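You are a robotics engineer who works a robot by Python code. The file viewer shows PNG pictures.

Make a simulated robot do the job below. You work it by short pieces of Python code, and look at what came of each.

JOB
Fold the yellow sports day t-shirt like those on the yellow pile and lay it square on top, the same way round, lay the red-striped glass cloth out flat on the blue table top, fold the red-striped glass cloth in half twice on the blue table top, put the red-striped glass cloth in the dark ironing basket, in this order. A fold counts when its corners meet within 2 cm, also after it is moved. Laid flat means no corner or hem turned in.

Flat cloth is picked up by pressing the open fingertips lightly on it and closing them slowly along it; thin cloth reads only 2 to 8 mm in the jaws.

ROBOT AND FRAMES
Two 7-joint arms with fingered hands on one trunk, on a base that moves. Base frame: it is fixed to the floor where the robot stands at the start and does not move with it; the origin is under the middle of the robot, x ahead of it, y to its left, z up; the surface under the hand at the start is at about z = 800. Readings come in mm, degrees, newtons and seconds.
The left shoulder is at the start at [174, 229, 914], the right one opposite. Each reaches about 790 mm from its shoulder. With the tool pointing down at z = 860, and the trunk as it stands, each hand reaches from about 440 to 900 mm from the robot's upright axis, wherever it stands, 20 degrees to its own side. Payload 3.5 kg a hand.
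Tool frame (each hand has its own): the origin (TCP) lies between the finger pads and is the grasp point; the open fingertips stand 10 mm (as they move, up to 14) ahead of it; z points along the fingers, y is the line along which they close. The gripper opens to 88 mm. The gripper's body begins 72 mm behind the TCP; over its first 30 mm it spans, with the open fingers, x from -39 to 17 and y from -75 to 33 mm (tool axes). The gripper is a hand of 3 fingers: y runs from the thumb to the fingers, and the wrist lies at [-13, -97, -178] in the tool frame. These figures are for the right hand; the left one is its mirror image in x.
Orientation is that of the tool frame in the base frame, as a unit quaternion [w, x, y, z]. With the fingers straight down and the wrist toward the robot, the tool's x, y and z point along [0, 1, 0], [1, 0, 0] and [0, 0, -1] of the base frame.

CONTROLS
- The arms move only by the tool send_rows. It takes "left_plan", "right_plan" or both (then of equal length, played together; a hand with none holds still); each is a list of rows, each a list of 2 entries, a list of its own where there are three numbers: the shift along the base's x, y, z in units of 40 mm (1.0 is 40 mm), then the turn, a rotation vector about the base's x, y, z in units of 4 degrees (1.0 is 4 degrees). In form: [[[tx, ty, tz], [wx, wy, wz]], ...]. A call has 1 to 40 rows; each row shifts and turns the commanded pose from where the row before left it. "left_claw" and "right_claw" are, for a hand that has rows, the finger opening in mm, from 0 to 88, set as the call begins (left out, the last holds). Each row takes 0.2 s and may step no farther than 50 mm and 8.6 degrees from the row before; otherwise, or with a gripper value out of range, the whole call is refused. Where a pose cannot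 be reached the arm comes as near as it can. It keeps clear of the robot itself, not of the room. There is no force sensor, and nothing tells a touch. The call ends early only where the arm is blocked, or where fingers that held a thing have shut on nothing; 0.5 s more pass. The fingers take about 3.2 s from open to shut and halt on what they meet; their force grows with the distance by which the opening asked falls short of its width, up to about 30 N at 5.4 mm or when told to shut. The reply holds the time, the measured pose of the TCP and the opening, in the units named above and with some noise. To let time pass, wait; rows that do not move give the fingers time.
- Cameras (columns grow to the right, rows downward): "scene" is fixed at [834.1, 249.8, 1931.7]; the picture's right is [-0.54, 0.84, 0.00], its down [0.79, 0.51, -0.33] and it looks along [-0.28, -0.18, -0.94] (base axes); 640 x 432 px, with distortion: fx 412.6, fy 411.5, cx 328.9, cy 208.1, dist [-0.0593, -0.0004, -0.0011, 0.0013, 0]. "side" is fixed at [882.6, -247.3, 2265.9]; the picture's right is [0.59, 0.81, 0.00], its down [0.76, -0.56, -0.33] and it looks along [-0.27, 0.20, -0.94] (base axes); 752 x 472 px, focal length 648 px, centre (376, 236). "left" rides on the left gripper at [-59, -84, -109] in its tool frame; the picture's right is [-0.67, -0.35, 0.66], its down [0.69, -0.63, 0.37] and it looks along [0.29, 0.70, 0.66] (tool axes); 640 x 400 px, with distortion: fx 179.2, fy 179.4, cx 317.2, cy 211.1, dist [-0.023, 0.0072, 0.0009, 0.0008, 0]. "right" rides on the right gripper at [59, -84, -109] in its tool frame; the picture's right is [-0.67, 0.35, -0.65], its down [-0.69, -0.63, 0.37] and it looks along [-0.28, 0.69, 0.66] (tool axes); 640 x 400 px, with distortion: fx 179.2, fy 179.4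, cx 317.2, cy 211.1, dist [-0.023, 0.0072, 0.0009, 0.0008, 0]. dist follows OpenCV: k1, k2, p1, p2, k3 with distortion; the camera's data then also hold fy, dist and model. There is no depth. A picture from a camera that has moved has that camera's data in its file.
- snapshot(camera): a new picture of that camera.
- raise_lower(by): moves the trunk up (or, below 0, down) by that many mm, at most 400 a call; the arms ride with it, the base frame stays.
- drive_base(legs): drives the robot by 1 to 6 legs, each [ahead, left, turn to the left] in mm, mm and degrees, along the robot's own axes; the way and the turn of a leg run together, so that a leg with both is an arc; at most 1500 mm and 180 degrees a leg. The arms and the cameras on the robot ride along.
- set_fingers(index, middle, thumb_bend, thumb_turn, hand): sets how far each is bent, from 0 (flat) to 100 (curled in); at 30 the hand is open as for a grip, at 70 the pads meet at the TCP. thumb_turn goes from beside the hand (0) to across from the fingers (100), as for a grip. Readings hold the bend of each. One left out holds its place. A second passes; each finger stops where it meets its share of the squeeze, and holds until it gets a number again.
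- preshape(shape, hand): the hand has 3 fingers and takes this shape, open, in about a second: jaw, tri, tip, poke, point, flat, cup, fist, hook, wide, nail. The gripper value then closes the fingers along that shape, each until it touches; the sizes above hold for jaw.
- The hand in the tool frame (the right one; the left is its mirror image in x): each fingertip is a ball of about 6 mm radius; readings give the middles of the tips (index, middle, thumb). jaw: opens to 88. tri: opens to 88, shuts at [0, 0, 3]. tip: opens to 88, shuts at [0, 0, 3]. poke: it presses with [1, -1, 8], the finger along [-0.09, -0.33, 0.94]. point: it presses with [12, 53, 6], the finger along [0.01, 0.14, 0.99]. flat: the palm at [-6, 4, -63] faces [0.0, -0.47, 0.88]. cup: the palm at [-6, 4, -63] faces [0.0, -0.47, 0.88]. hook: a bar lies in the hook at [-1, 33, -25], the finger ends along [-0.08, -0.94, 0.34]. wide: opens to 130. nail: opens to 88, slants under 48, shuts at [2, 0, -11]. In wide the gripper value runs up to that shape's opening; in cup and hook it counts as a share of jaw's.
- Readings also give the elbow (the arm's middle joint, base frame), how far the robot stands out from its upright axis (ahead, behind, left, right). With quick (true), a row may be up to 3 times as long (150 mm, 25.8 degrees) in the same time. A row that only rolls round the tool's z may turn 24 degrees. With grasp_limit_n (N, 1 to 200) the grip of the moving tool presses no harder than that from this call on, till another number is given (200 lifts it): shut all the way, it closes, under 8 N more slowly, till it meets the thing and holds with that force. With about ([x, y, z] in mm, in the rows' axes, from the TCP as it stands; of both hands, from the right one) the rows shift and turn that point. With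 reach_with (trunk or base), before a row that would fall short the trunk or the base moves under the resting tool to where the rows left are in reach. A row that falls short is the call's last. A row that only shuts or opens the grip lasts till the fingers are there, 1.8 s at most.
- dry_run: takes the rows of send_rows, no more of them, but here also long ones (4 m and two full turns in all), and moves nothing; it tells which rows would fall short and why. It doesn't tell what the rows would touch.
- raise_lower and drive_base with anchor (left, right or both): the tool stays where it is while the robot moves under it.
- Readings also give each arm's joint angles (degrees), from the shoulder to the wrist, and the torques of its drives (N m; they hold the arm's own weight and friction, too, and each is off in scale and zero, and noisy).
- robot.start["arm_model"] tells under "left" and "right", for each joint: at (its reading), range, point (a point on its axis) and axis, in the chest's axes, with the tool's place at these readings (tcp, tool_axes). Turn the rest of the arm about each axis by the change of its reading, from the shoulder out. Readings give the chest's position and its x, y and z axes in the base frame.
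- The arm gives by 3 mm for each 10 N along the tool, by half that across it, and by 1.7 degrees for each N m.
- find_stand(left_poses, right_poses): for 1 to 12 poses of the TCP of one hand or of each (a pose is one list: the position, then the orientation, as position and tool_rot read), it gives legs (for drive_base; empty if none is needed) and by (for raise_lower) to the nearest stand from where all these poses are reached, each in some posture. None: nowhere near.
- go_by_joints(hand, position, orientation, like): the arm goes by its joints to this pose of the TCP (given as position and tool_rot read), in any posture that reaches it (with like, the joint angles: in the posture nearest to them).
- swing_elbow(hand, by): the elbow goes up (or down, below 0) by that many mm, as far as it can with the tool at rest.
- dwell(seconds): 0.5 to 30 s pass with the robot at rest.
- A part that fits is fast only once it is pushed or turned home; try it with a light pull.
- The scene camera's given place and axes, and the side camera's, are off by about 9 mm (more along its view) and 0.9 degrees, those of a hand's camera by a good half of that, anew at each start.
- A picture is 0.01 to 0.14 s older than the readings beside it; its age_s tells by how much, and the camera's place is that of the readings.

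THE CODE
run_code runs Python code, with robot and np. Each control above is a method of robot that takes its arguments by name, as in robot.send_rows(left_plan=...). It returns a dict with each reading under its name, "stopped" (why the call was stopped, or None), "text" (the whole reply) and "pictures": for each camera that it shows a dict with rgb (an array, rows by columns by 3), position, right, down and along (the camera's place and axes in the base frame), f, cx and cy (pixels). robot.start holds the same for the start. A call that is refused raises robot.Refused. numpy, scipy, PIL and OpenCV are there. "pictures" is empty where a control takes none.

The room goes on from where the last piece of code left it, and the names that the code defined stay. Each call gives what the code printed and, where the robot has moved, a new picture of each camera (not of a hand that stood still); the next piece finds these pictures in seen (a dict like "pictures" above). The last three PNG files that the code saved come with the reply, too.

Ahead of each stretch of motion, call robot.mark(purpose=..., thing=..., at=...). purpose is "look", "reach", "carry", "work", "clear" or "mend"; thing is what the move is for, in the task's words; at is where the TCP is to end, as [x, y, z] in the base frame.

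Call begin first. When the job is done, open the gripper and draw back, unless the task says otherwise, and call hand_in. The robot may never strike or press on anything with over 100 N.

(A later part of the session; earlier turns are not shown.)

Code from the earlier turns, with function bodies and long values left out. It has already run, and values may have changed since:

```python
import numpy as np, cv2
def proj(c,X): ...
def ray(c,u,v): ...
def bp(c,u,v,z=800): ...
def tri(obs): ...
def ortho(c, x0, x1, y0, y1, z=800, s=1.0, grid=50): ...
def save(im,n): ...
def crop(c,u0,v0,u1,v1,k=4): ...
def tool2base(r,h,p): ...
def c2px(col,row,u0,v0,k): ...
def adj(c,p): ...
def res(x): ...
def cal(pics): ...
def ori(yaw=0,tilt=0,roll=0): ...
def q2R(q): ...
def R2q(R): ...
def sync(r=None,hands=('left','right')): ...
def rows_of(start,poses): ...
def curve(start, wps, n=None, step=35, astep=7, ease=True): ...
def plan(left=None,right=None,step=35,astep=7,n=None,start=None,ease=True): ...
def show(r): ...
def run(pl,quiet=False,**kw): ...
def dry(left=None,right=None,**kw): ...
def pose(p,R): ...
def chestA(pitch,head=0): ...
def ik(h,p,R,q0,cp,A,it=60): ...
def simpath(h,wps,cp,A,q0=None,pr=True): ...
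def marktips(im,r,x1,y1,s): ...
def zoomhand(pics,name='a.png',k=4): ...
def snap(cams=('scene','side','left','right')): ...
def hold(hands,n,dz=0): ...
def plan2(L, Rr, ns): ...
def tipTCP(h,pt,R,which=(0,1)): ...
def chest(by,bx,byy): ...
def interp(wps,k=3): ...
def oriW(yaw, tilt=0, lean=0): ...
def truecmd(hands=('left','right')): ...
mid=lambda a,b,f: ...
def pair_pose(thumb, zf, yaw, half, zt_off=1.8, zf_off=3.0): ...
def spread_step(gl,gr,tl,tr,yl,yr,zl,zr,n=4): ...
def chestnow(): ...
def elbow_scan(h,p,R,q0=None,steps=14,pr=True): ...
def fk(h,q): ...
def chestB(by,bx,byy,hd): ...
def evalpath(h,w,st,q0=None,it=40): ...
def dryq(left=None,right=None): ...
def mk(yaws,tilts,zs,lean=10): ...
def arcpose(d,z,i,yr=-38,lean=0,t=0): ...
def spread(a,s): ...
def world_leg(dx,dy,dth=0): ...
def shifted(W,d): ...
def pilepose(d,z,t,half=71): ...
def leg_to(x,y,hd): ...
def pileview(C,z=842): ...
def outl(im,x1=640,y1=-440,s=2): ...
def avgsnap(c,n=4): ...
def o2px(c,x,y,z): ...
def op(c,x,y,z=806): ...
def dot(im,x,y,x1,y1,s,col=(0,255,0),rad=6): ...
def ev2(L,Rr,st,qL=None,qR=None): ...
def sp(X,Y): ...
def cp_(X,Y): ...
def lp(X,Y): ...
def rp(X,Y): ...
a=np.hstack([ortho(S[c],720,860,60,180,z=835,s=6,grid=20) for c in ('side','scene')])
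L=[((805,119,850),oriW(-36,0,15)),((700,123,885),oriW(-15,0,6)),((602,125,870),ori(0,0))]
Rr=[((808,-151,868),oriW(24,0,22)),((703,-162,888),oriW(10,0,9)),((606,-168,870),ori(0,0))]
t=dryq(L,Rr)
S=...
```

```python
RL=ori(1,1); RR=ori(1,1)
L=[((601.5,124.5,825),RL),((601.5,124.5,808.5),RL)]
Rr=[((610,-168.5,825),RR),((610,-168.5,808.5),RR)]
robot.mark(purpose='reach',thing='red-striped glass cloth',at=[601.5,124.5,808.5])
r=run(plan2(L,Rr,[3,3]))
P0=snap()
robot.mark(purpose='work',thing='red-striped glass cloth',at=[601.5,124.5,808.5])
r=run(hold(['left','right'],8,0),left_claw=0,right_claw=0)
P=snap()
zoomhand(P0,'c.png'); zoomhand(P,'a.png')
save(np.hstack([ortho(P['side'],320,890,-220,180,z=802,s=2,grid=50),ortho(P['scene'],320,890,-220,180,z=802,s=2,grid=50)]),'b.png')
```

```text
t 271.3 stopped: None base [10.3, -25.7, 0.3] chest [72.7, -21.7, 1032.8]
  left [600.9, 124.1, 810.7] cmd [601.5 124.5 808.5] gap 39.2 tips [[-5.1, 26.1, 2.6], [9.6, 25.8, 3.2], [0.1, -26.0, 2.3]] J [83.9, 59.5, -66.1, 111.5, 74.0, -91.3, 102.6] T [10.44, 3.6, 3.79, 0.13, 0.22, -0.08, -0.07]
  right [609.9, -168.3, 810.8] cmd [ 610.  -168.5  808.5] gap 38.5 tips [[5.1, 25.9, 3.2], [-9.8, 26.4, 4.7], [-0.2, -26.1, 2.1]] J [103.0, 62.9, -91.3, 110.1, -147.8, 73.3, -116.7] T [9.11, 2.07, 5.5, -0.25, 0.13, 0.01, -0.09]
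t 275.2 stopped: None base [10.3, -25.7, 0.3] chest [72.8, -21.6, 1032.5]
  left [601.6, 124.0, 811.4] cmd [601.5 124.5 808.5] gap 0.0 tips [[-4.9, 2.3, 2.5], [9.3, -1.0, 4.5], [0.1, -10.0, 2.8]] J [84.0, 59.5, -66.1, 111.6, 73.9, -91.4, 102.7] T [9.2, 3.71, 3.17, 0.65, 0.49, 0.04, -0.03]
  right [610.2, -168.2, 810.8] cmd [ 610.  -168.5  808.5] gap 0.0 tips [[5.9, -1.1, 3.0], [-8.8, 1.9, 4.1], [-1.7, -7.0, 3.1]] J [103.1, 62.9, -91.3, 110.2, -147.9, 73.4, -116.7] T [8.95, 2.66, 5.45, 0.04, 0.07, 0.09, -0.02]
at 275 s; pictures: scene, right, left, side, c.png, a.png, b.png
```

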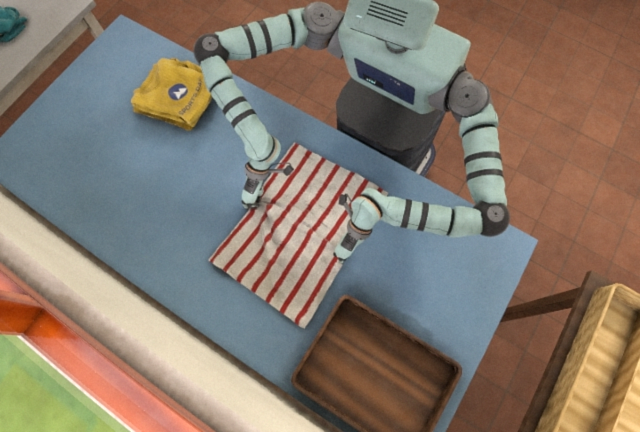

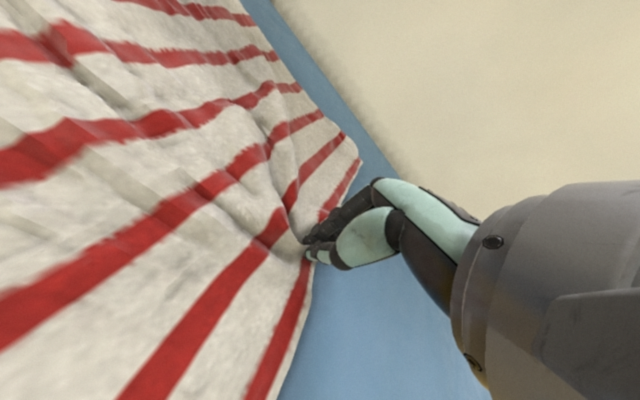

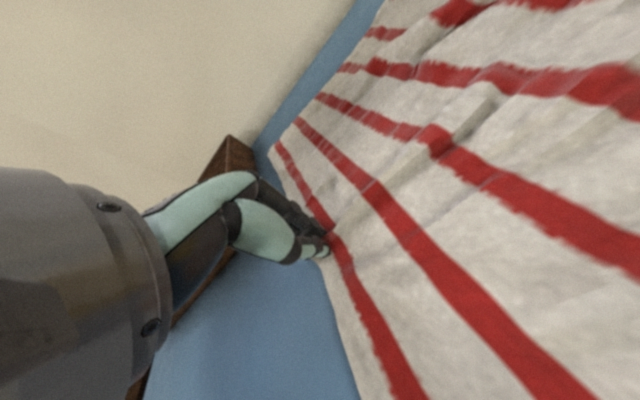

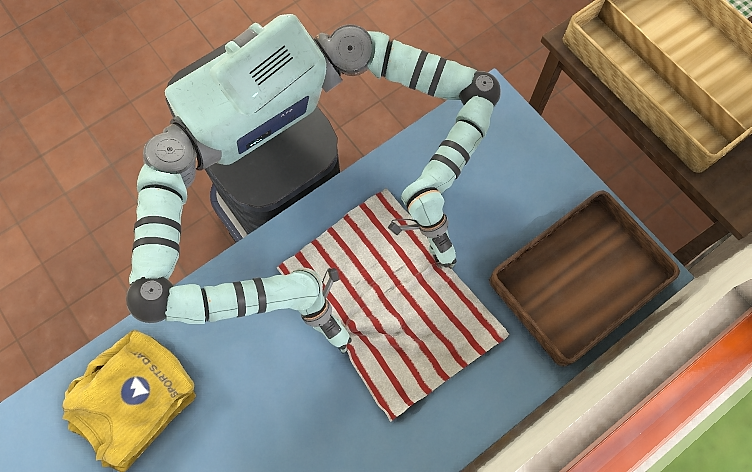

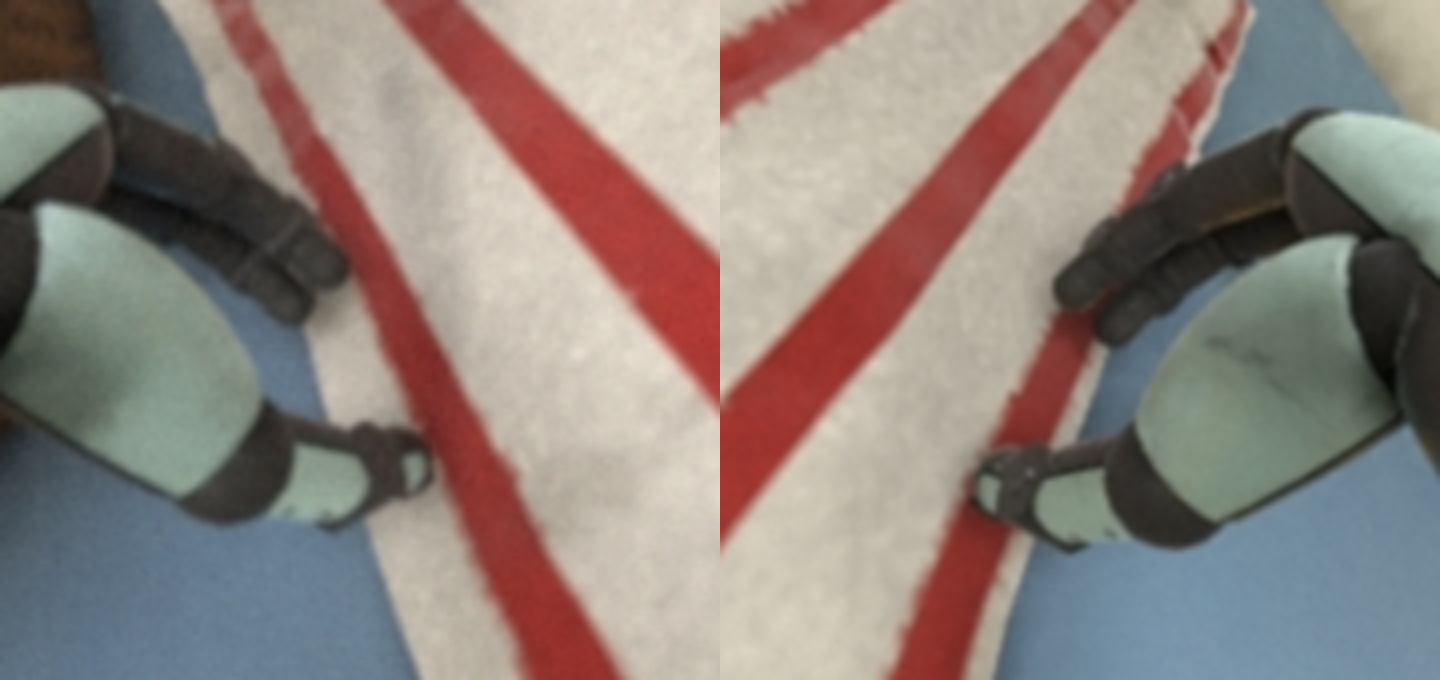

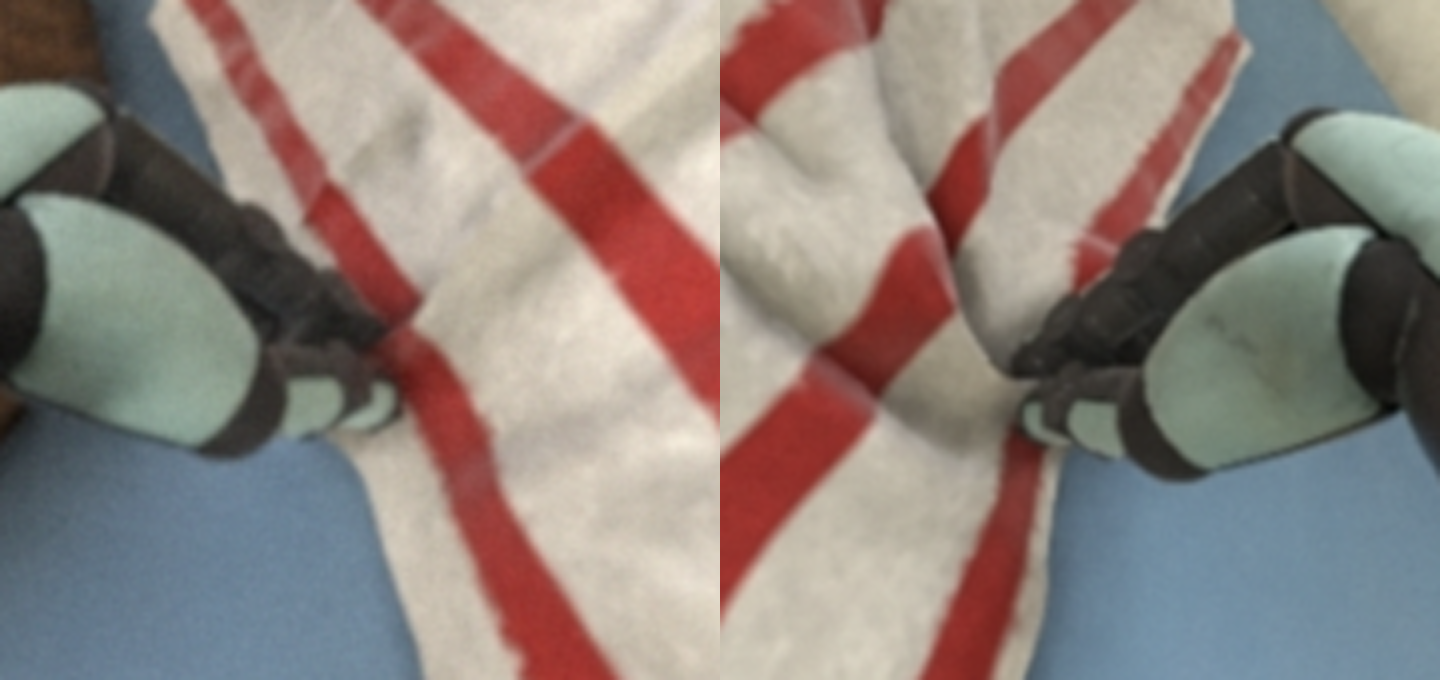

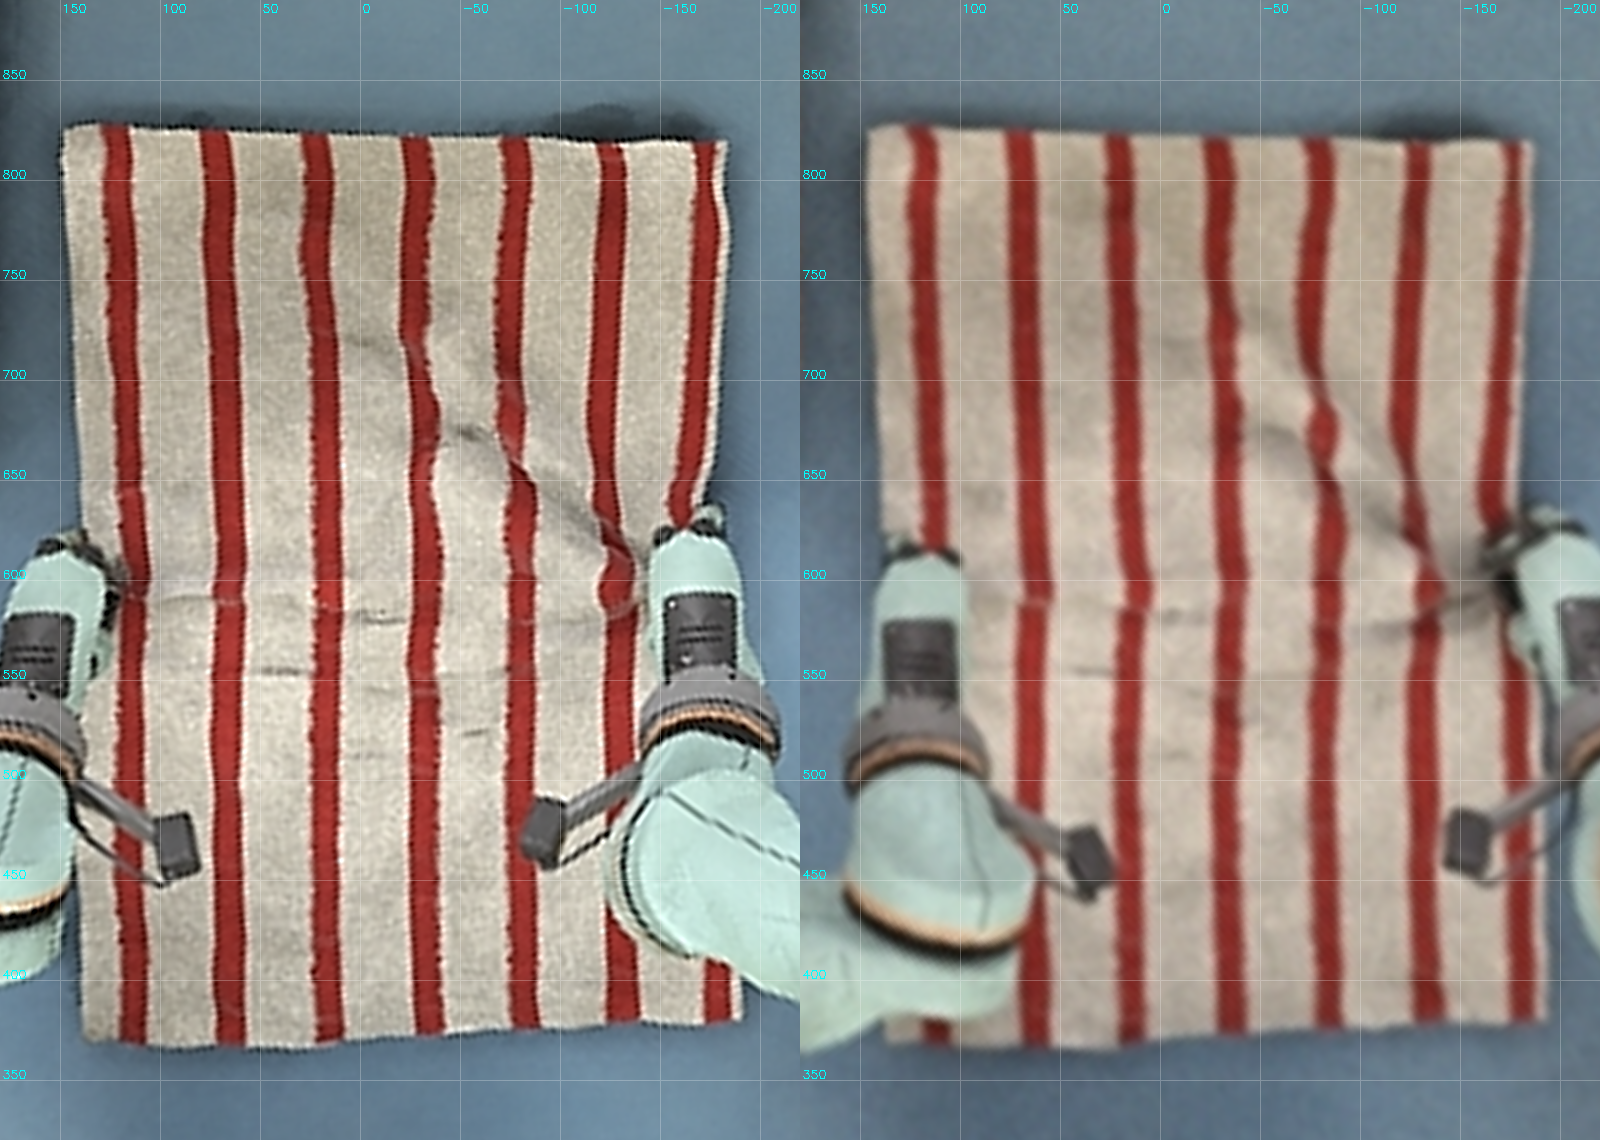

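```python
def pair(cx,cy,z,psi,tilt,half,dl=(0,0,0),dr=(0,0,0)):
    n=np.array([-np.sin(np.radians(psi)),np.cos(np.radians(psi)),0]); c=np.array([cx,cy,z],float); R=ori(psi,tilt)
    return (c+half*n+dl,R),(c-half*n+dr,R)
def pairs(lst):
    X=[pair(*a) for a in lst]; return [x[0] for x in X],[x[1] for x in X]
h=146.3
L,Rr=pairs([(608,-22,860,2,1,h),(670,-25,975,9,7,h),(755,-30,1062,18,15,h),(722,-41,1040,18,15,h),(600,-80,925,18,12,h),(500,-113,815,18,10,h)])
pl=plan2(L,Rr,[3,5,5,2,5,5]); print(dryq(pl['left'],pl['right']))
print(ev2(L,Rr,(105,10,-22,0)))
```

```text
right hand would fall short: row 12, 13 (row 12: joint 7 at its end (1 is at the shoulder); short by 15.0 mm and 1.0 degrees; another posture of the a
([0, 0, 0, 0, 0, 17], array([ 170.,    1., -141.,  126.,   91.,  -42.,  172.]), [0, 0, 17, 0, 0, 0], array([  99.,   89.,  -97.,  129., -155.,   46., -117.]))
at 275 s; pictures: scene, side
```

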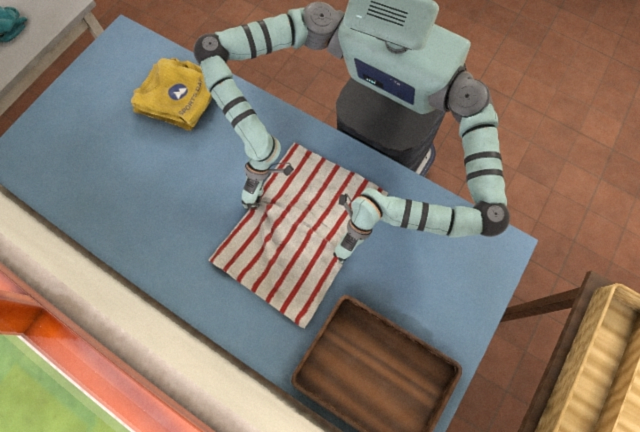

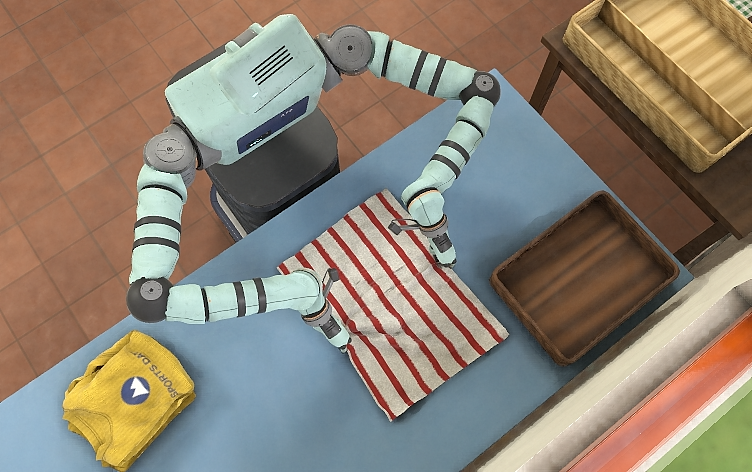

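```python
for psi,c0,t0,t1 in ((15,(475,-75),10,20),(18,(480,-85),10,22),(12,(475,-65),10,18),(20,(490,-100),10,25)):
    u=np.array([np.cos(np.radians(psi)),np.sin(np.radians(psi))]); c0=np.array(c0,float)
    lst=[(603,-22,860,2,1,h),(*(c0*.5+np.array([302,-11])),975,psi/2,t0/2,h),(*c0,1062,psi,t0,h),(*(c0+35*u),1040,psi,t0,h),(*(c0+165*u),925,psi,(t0+t1)/2,h),(*(c0+270*u),815,psi,t1,h)]
    L,Rr=pairs(lst); pl=plan2(L,Rr,[3,5,5,2,5,5]); print(psi,dryq(pl['left'],pl['right']))
    a,qa,b,qb=ev2(L,Rr,(105,10,-22,0)); print('  ',a,qa,b,qb)
    cc=c0+170*u
    for tr in (105,50):
        L2,R2=pairs([(*cc,880,psi-50,0,108),(*cc,860,psi-90,0,108),(*cc,809,psi-90,0,108)])
        print('   fold2',tr,cc.round(0),*ev2(L2,R2,(tr,10,-22,0),qa,qb))
```

```text
15 every row is in reach
   [0, 0, 0, 0, 0, 0] [ 97.  53. -85.  96.  54. -87. 123.] [0, 0, 0, 0, 0, 0] [ 102.   49.  -94.   73. -146.   34. -119.]
   fold2 105 [639. -31.] [0, 17, 20] [103.  13. -55.   6. 127. -80. -45.] [0, 0, 0] [ 127.   23. -111.   87. -117.  112.  -59.]
   fold2 50 [639. -31.] [0, 0, 0] [106.  25. -43.  33. 116. -91. -22.] [0, 0, 0] [ 141.   30. -107.   95. -115.  120.  -62.]
18 every row is in reach
   [0, 0, 0, 0, 0, 0] [ 98.  52. -88.  98.  55. -92. 130.] [0, 0, 0, 0, 0, 0] [ 100.   48.  -93.   70. -145.   29. -121.]
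   fold2 105 [642. -32.] [0, 13, 15] [101.  17. -56.  15. 125. -78. -39.] [0, 0, 0] [ 127.   25. -111.   89. -118.  110.  -61.]
   fold2 50 [642. -32.] [0, 0, 0] [105.  27. -46.  38. 116. -88. -18.] [0, 0, 0] [ 141.   31. -107.   97. -117.  119.  -64.]
12 every row is in reach
   [0, 0, 0, 0, 0, 0] [ 95.  52. -83.  93.  55. -82. 115.] [0, 0, 0, 0, 0, 0] [ 104.   49.  -97.   74. -144.   37. -118.]
   fold2 105 [641. -30.] [0, 26, 28] [104.  12. -55.   5. 129. -81. -49.] [0, 0, 0] [ 127.   21. -111.   84. -115.  113.  -59.]
   fold2 50 [641. -30.] [0, 1, 0] [110.  20. -40.  21. 115. -93. -30.] [0, 0, 0] [ 141.   28. -108.   92. -113.  120.  -61.]
20 every row is in reach
   [0, 0, 0, 0, 0, 0] [ 99.  49. -90.  97.  54. -97. 136.] [0, 0, 0, 0, 0, 0] [  97.   47.  -89.   67. -146.   24. -122.]
   fold2 105 [650. -42.] [0, 18, 20] [102.  16. -58.  14. 125. -75. -38.] [0, 0, 0] [ 126.   27. -111.   90. -120.  110.  -63.]
   fold2 50 [650. -42.] [0, 0, 0] [107.  25. -46.  33. 114. -87. -19.] [0, 0, 0] [ 140.   34. -108.   98. -119.  118.  -66.]
at 275 s; pictures: scene, side
```

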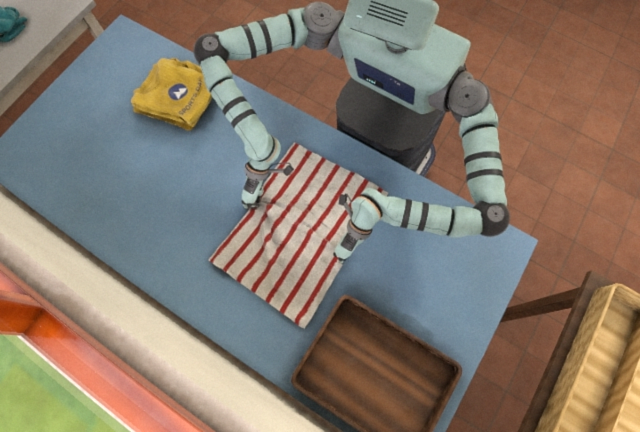

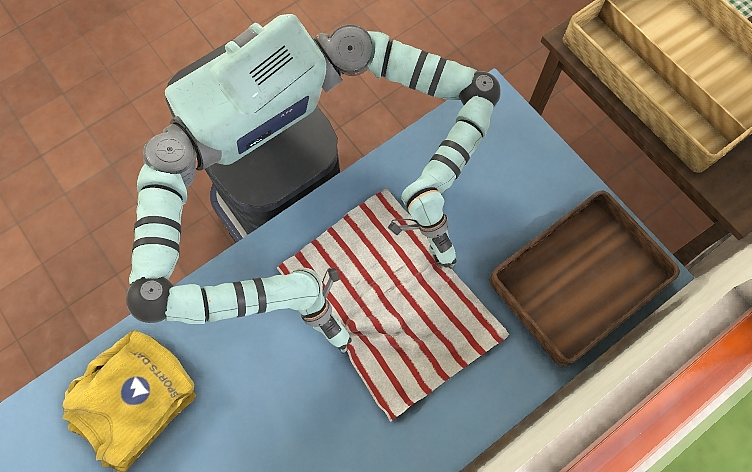

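```python
psi=20; u=np.array([np.cos(np.radians(psi)),np.sin(np.radians(psi))]); c0=np.array([470.,-92])
lst=[(603,-23,860,2.5,1,h),(545,-52,975,10,5,h),(*c0,1062,psi,8,h),(*(c0+35*u),1040,psi,8,h),(*(c0+165*u),925,psi,8,h),(*(c0+270*u),815,psi,8,h)]
L,Rr=pairs(lst); pl=plan2(L,Rr,[3,6,6,2,5,5]); t=dryq(pl['left'],pl['right']); print(t)
if 'every row' in t:
    robot.mark(purpose='work',thing='red-striped glass cloth',at=[float(v) for v in L[2][0].round()])
    r=run({k:v[:4] for k,v in pl.items()})
    P=snap(); zoomhand(P,'a.png')
    save(np.hstack([ortho(P['side'],320,890,-220,180,z=802,s=2,grid=50),ortho(P['scene'],320,890,-220,180,z=802,s=2,grid=50)]),'b.png')
```

```text
every row is in reach
t 276.6 stopped: None base [10.3, -25.7, 0.3] chest [74.3, -21.6, 1032.3]
  left [591.3, 120.7, 879.0] cmd [591.1 121.2 878.7] gap 0.0 tips [[-4.9, 2.3, 2.5], [9.1, -2.2, 3.1], [0.1, -10.0, 2.8]] J [92.6, 61.9, -64.6, 115.3, 86.0, -101.5, 110.0] T [12.94, 4.05, 5.96, -0.07, -0.27, -0.15, 0.02]
  right [607.3, -170.1, 879.2] cmd [ 607.3 -170.7  878.7] gap 0.0 tips [[5.9, -1.1, 3.0], [-8.8, 1.9, 4.1], [-1.7, -7.0, 3.1]] J [110.2, 67.7, -88.6, 112.7, -139.2, 75.7, -125.1] T [10.12, 2.27, 7.52, -0.82, -0.31, -0.11, 0.04]
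at 277 s; pictures: scene, right, left, side, a.png, b.png
```

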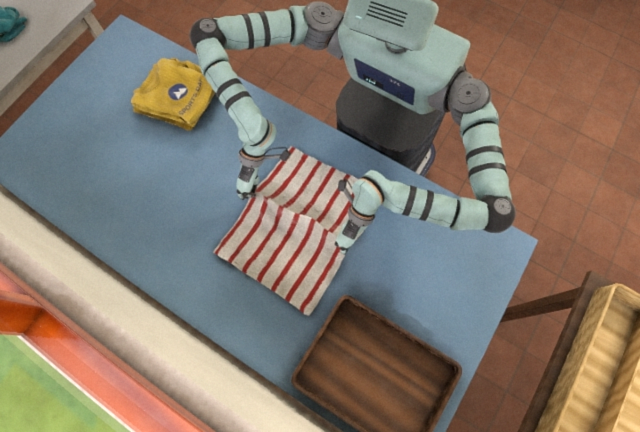

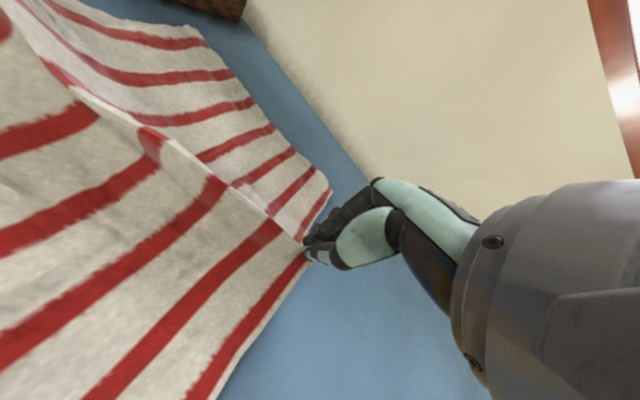

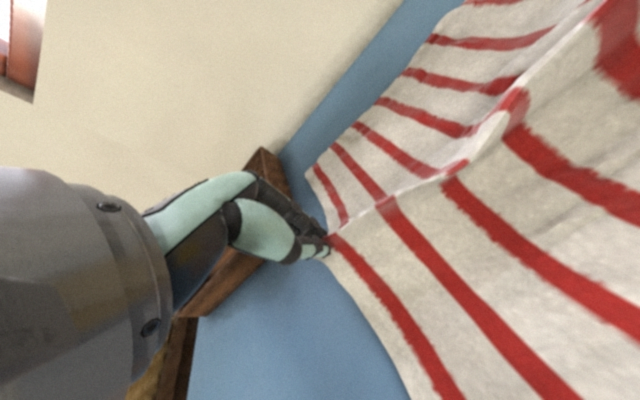

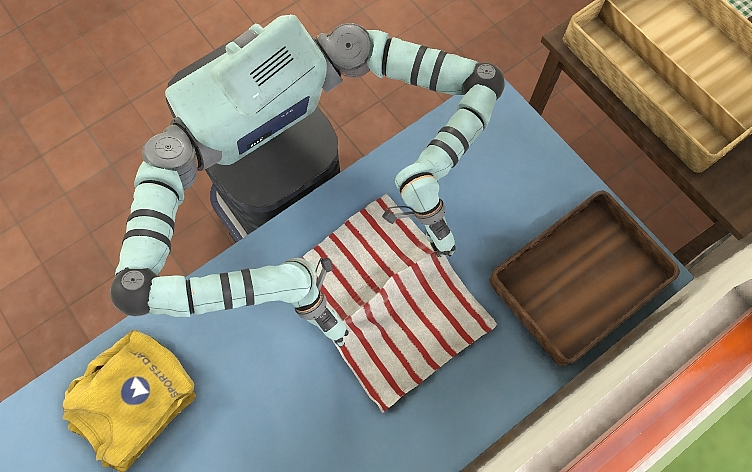

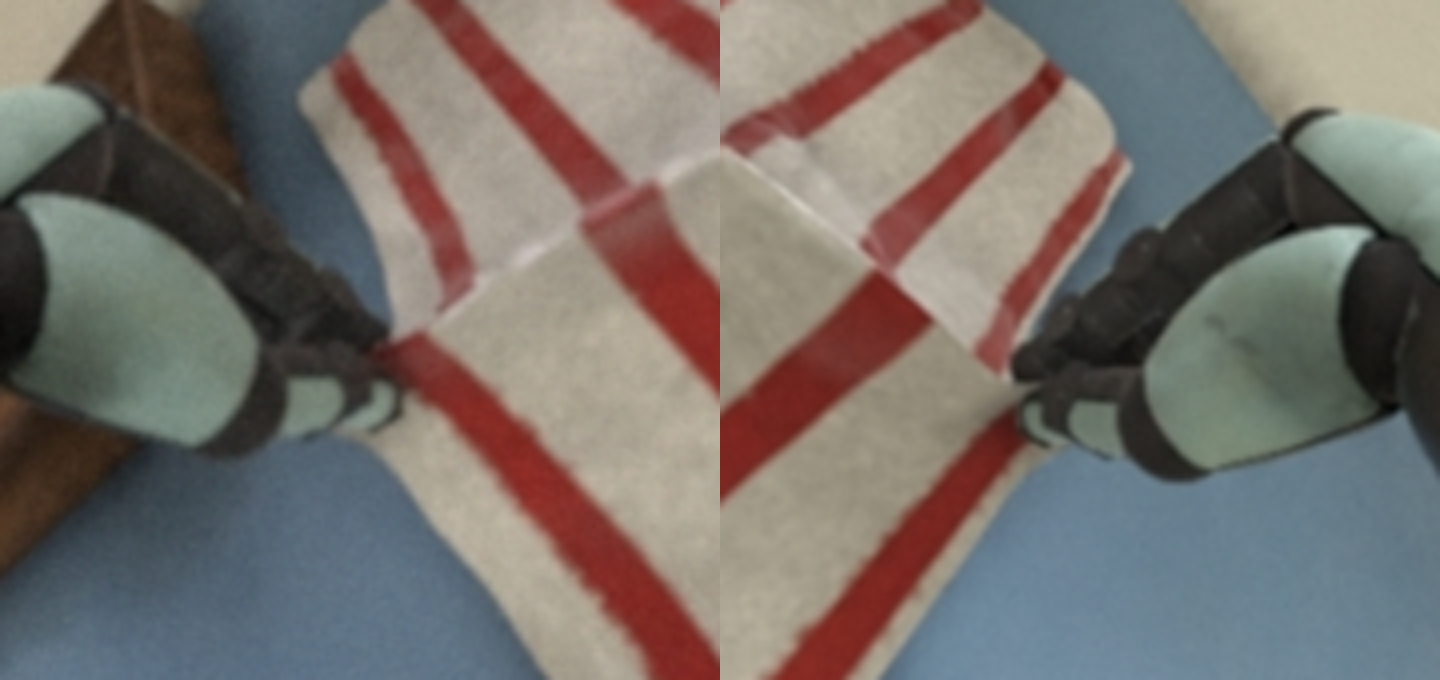

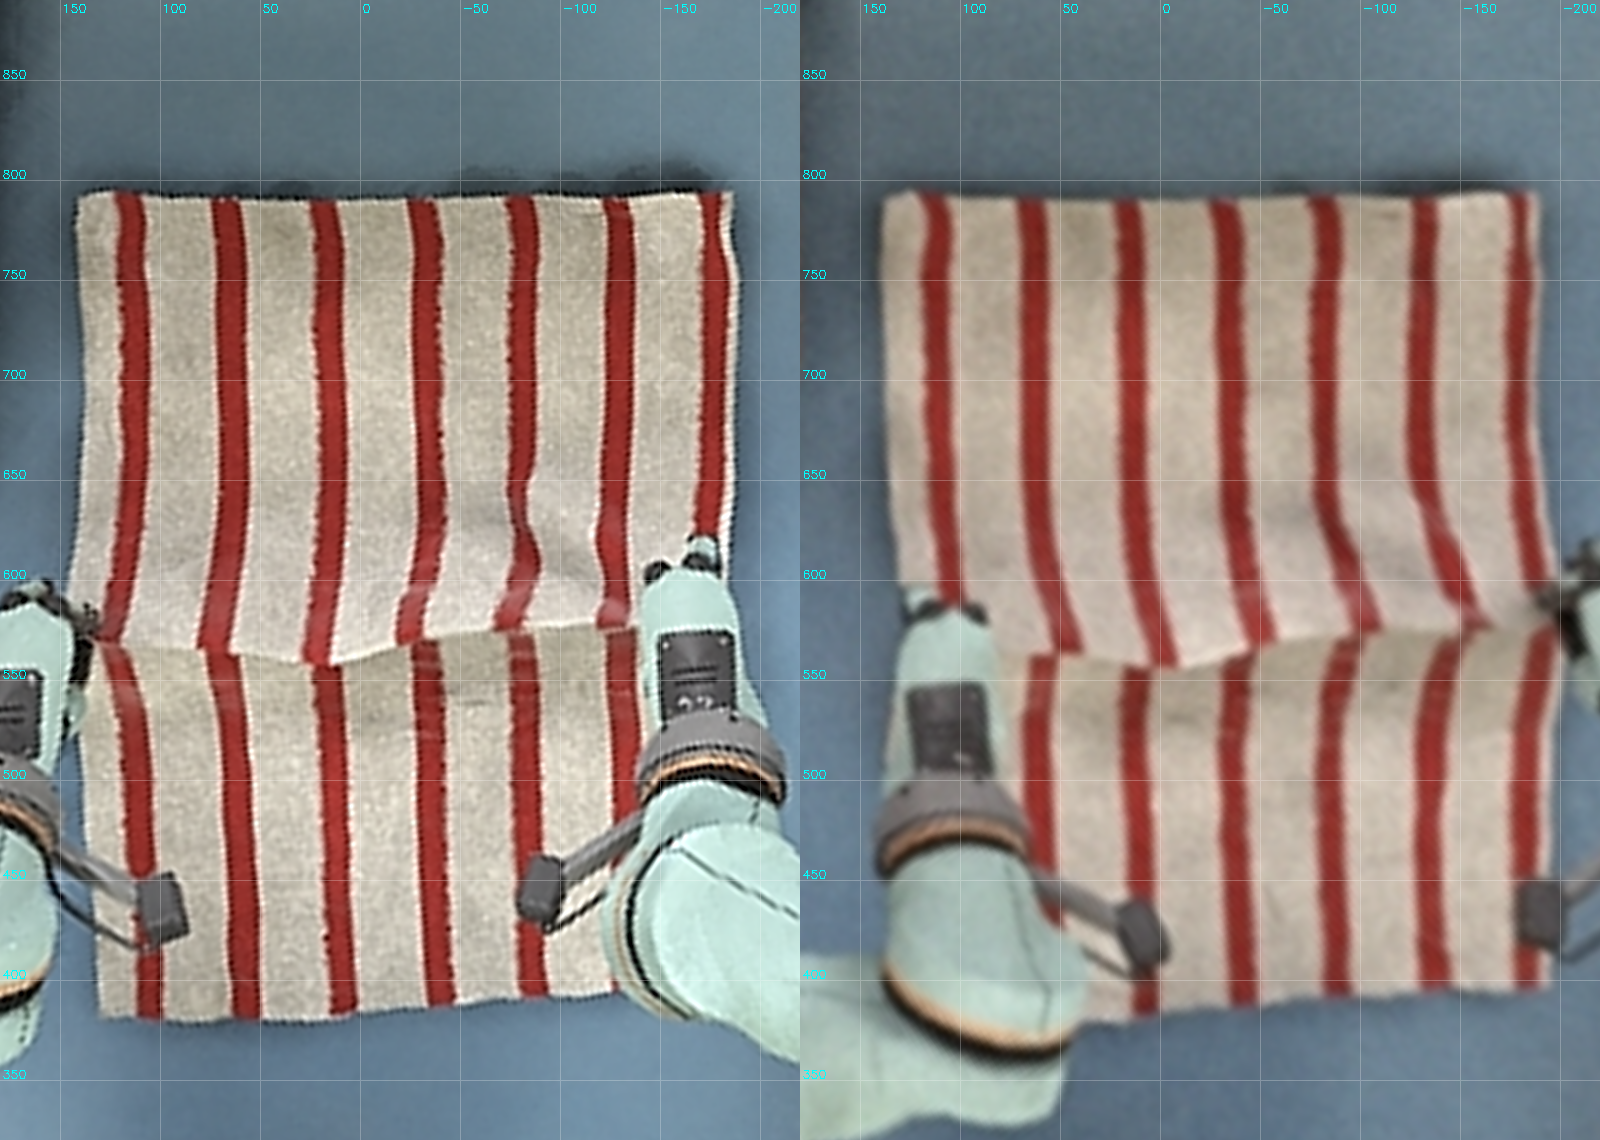

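```python
robot.mark(purpose='mend',thing='red-striped glass cloth',at=[595,-170,843])
L=[((591,121,850),ori(3,1))]; Rr=[((595,-170,845),ori(3,1))]
r=run(plan2(L,Rr,[4]))
P=snap(); s1=crop(P['right'],200,130,400,320,4)
o1=ortho(P['side'],360,820,-220,180,z=802,s=2,grid=50)
save(np.hstack([s1,crop(P['left'],240,130,440,320,4)]),'a.png'); save(np.hstack([o1,ortho(P['scene'],360,820,-220,180,z=802,s=2,grid=50)]),'b.png')
```

```text
t 277.8 stopped: None base [10.3, -25.7, 0.3] chest [74.2, -21.7, 1032.4]
  left [591.0, 120.6, 850.0] cmd [591. 121. 850.] gap 0.0 tips [[-4.9, 2.3, 2.5], [9.1, -2.2, 3.1], [0.1, -10.0, 2.8]] J [88.8, 61.1, -65.2, 115.1, 81.2, -98.3, 108.4] T [12.49, 3.88, 5.8, -0.02, -0.36, -0.01, 0.01]
  right [595.4, -169.8, 845.7] cmd [ 595. -170.  845.] gap 0.0 tips [[5.9, -1.1, 3.0], [-8.8, 1.9, 4.1], [-1.7, -7.0, 3.1]] J [106.7, 67.0, -89.9, 115.0, -144.0, 75.0, -120.2] T [9.98, 2.26, 7.48, -0.56, -0.24, -0.16, 0.01]
at 278 s; pictures: scene, right, left, side, a.png, b.png
```

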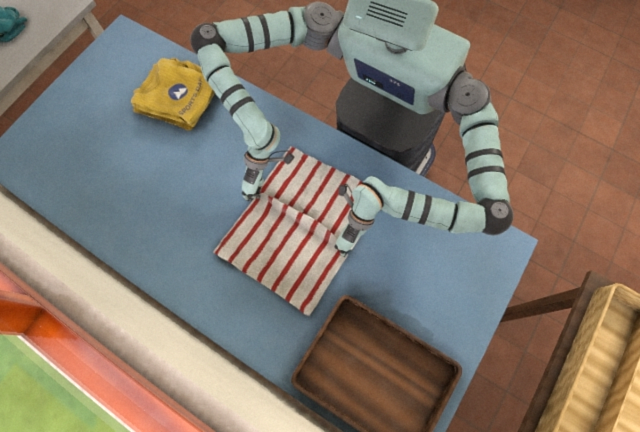

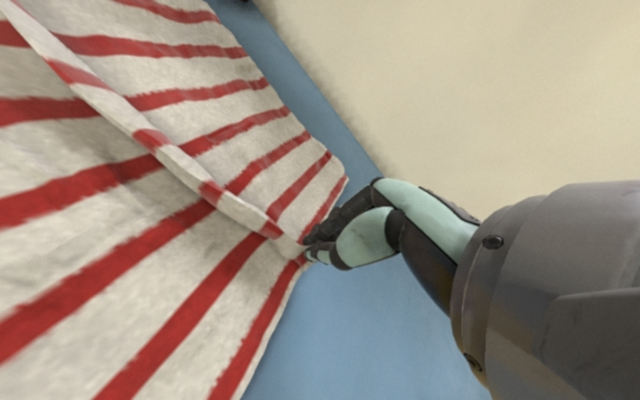

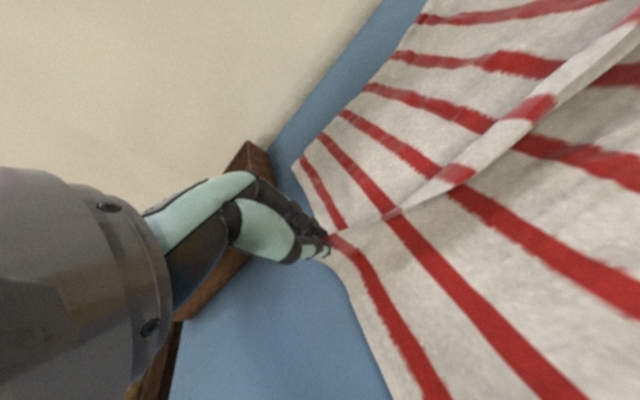

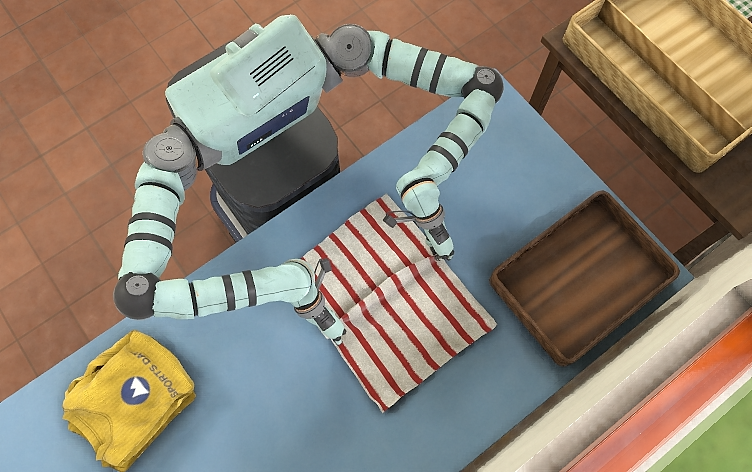

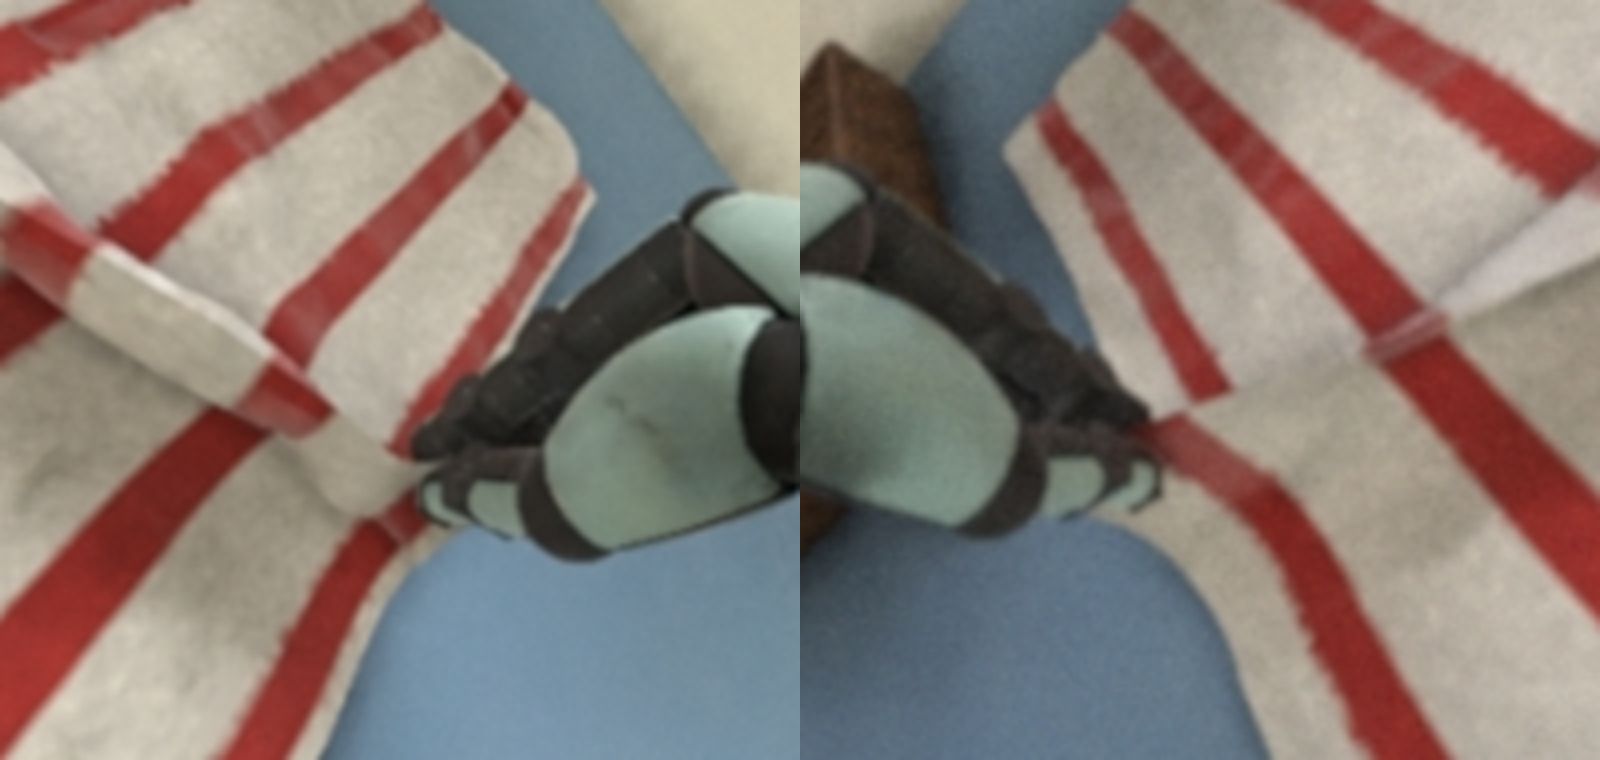

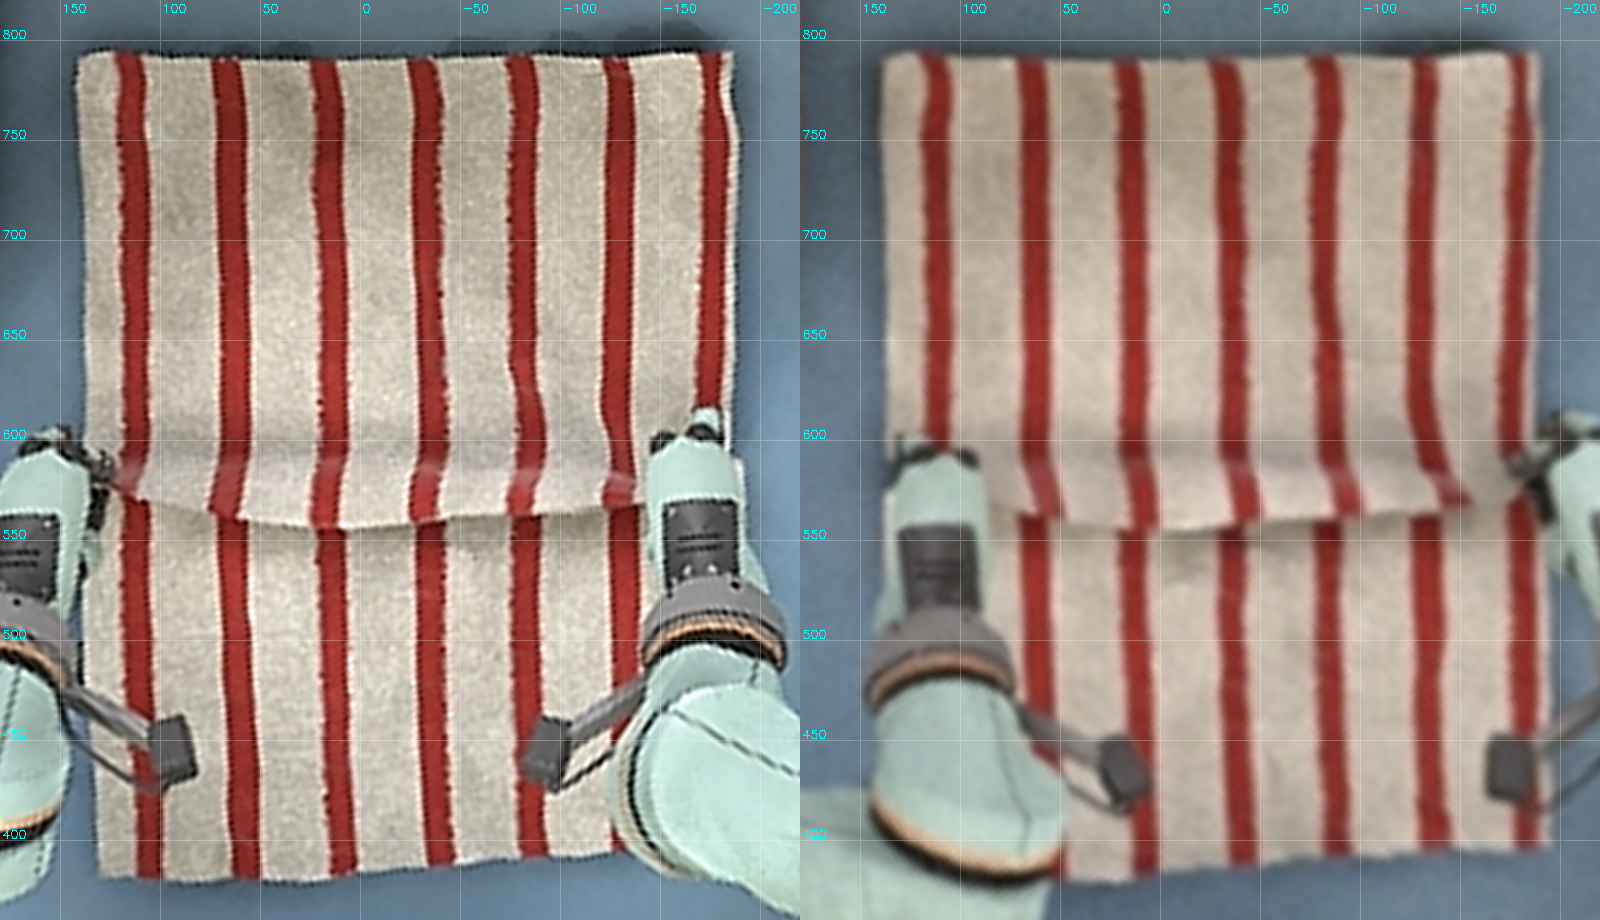

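```python
r=run(plan2(None,[((592,-170,843),ori(3,1))],[7]),right_claw=46)
P=snap()
save(np.hstack([crop(P['right'],200,130,400,320,4),crop(P['left'],440,0,640,190,4)]),'a.png')
save(np.hstack([ortho(P['side'],500,700,-220,-20,z=830,s=4,grid=20),ortho(P['scene'],500,700,-220,-20,z=830,s=4,grid=20)]),'b.png')
```

```text
t 280.5 stopped: None base [10.3, -25.7, 0.3] chest [74.1, -21.7, 1032.4]
  left [590.9, 120.7, 849.7] cmd [591. 121. 850.] gap 0.0 tips [[-4.9, 2.3, 2.5], [9.1, -2.2, 3.1], [0.1, -10.0, 2.8]] J [88.8, 61.1, -65.2, 115.1, 81.2, -98.3, 108.4] T [12.93, 4.36, 5.88, 0.19, -0.29, -0.08, 0.06]
  right [592.1, -169.5, 843.3] cmd [ 592. -170.  843.] gap 45.5 tips [[4.4, 28.9, 3.2], [-9.0, 28.1, 3.1], [-0.6, -29.0, 1.9]] J [106.5, 67.1, -90.0, 115.7, -144.6, 75.2, -119.6] T [9.91, 2.36, 7.41, -0.29, -0.3, -0.15, 0.04]
at 281 s; pictures: scene, right, side, a.png, b.png
```

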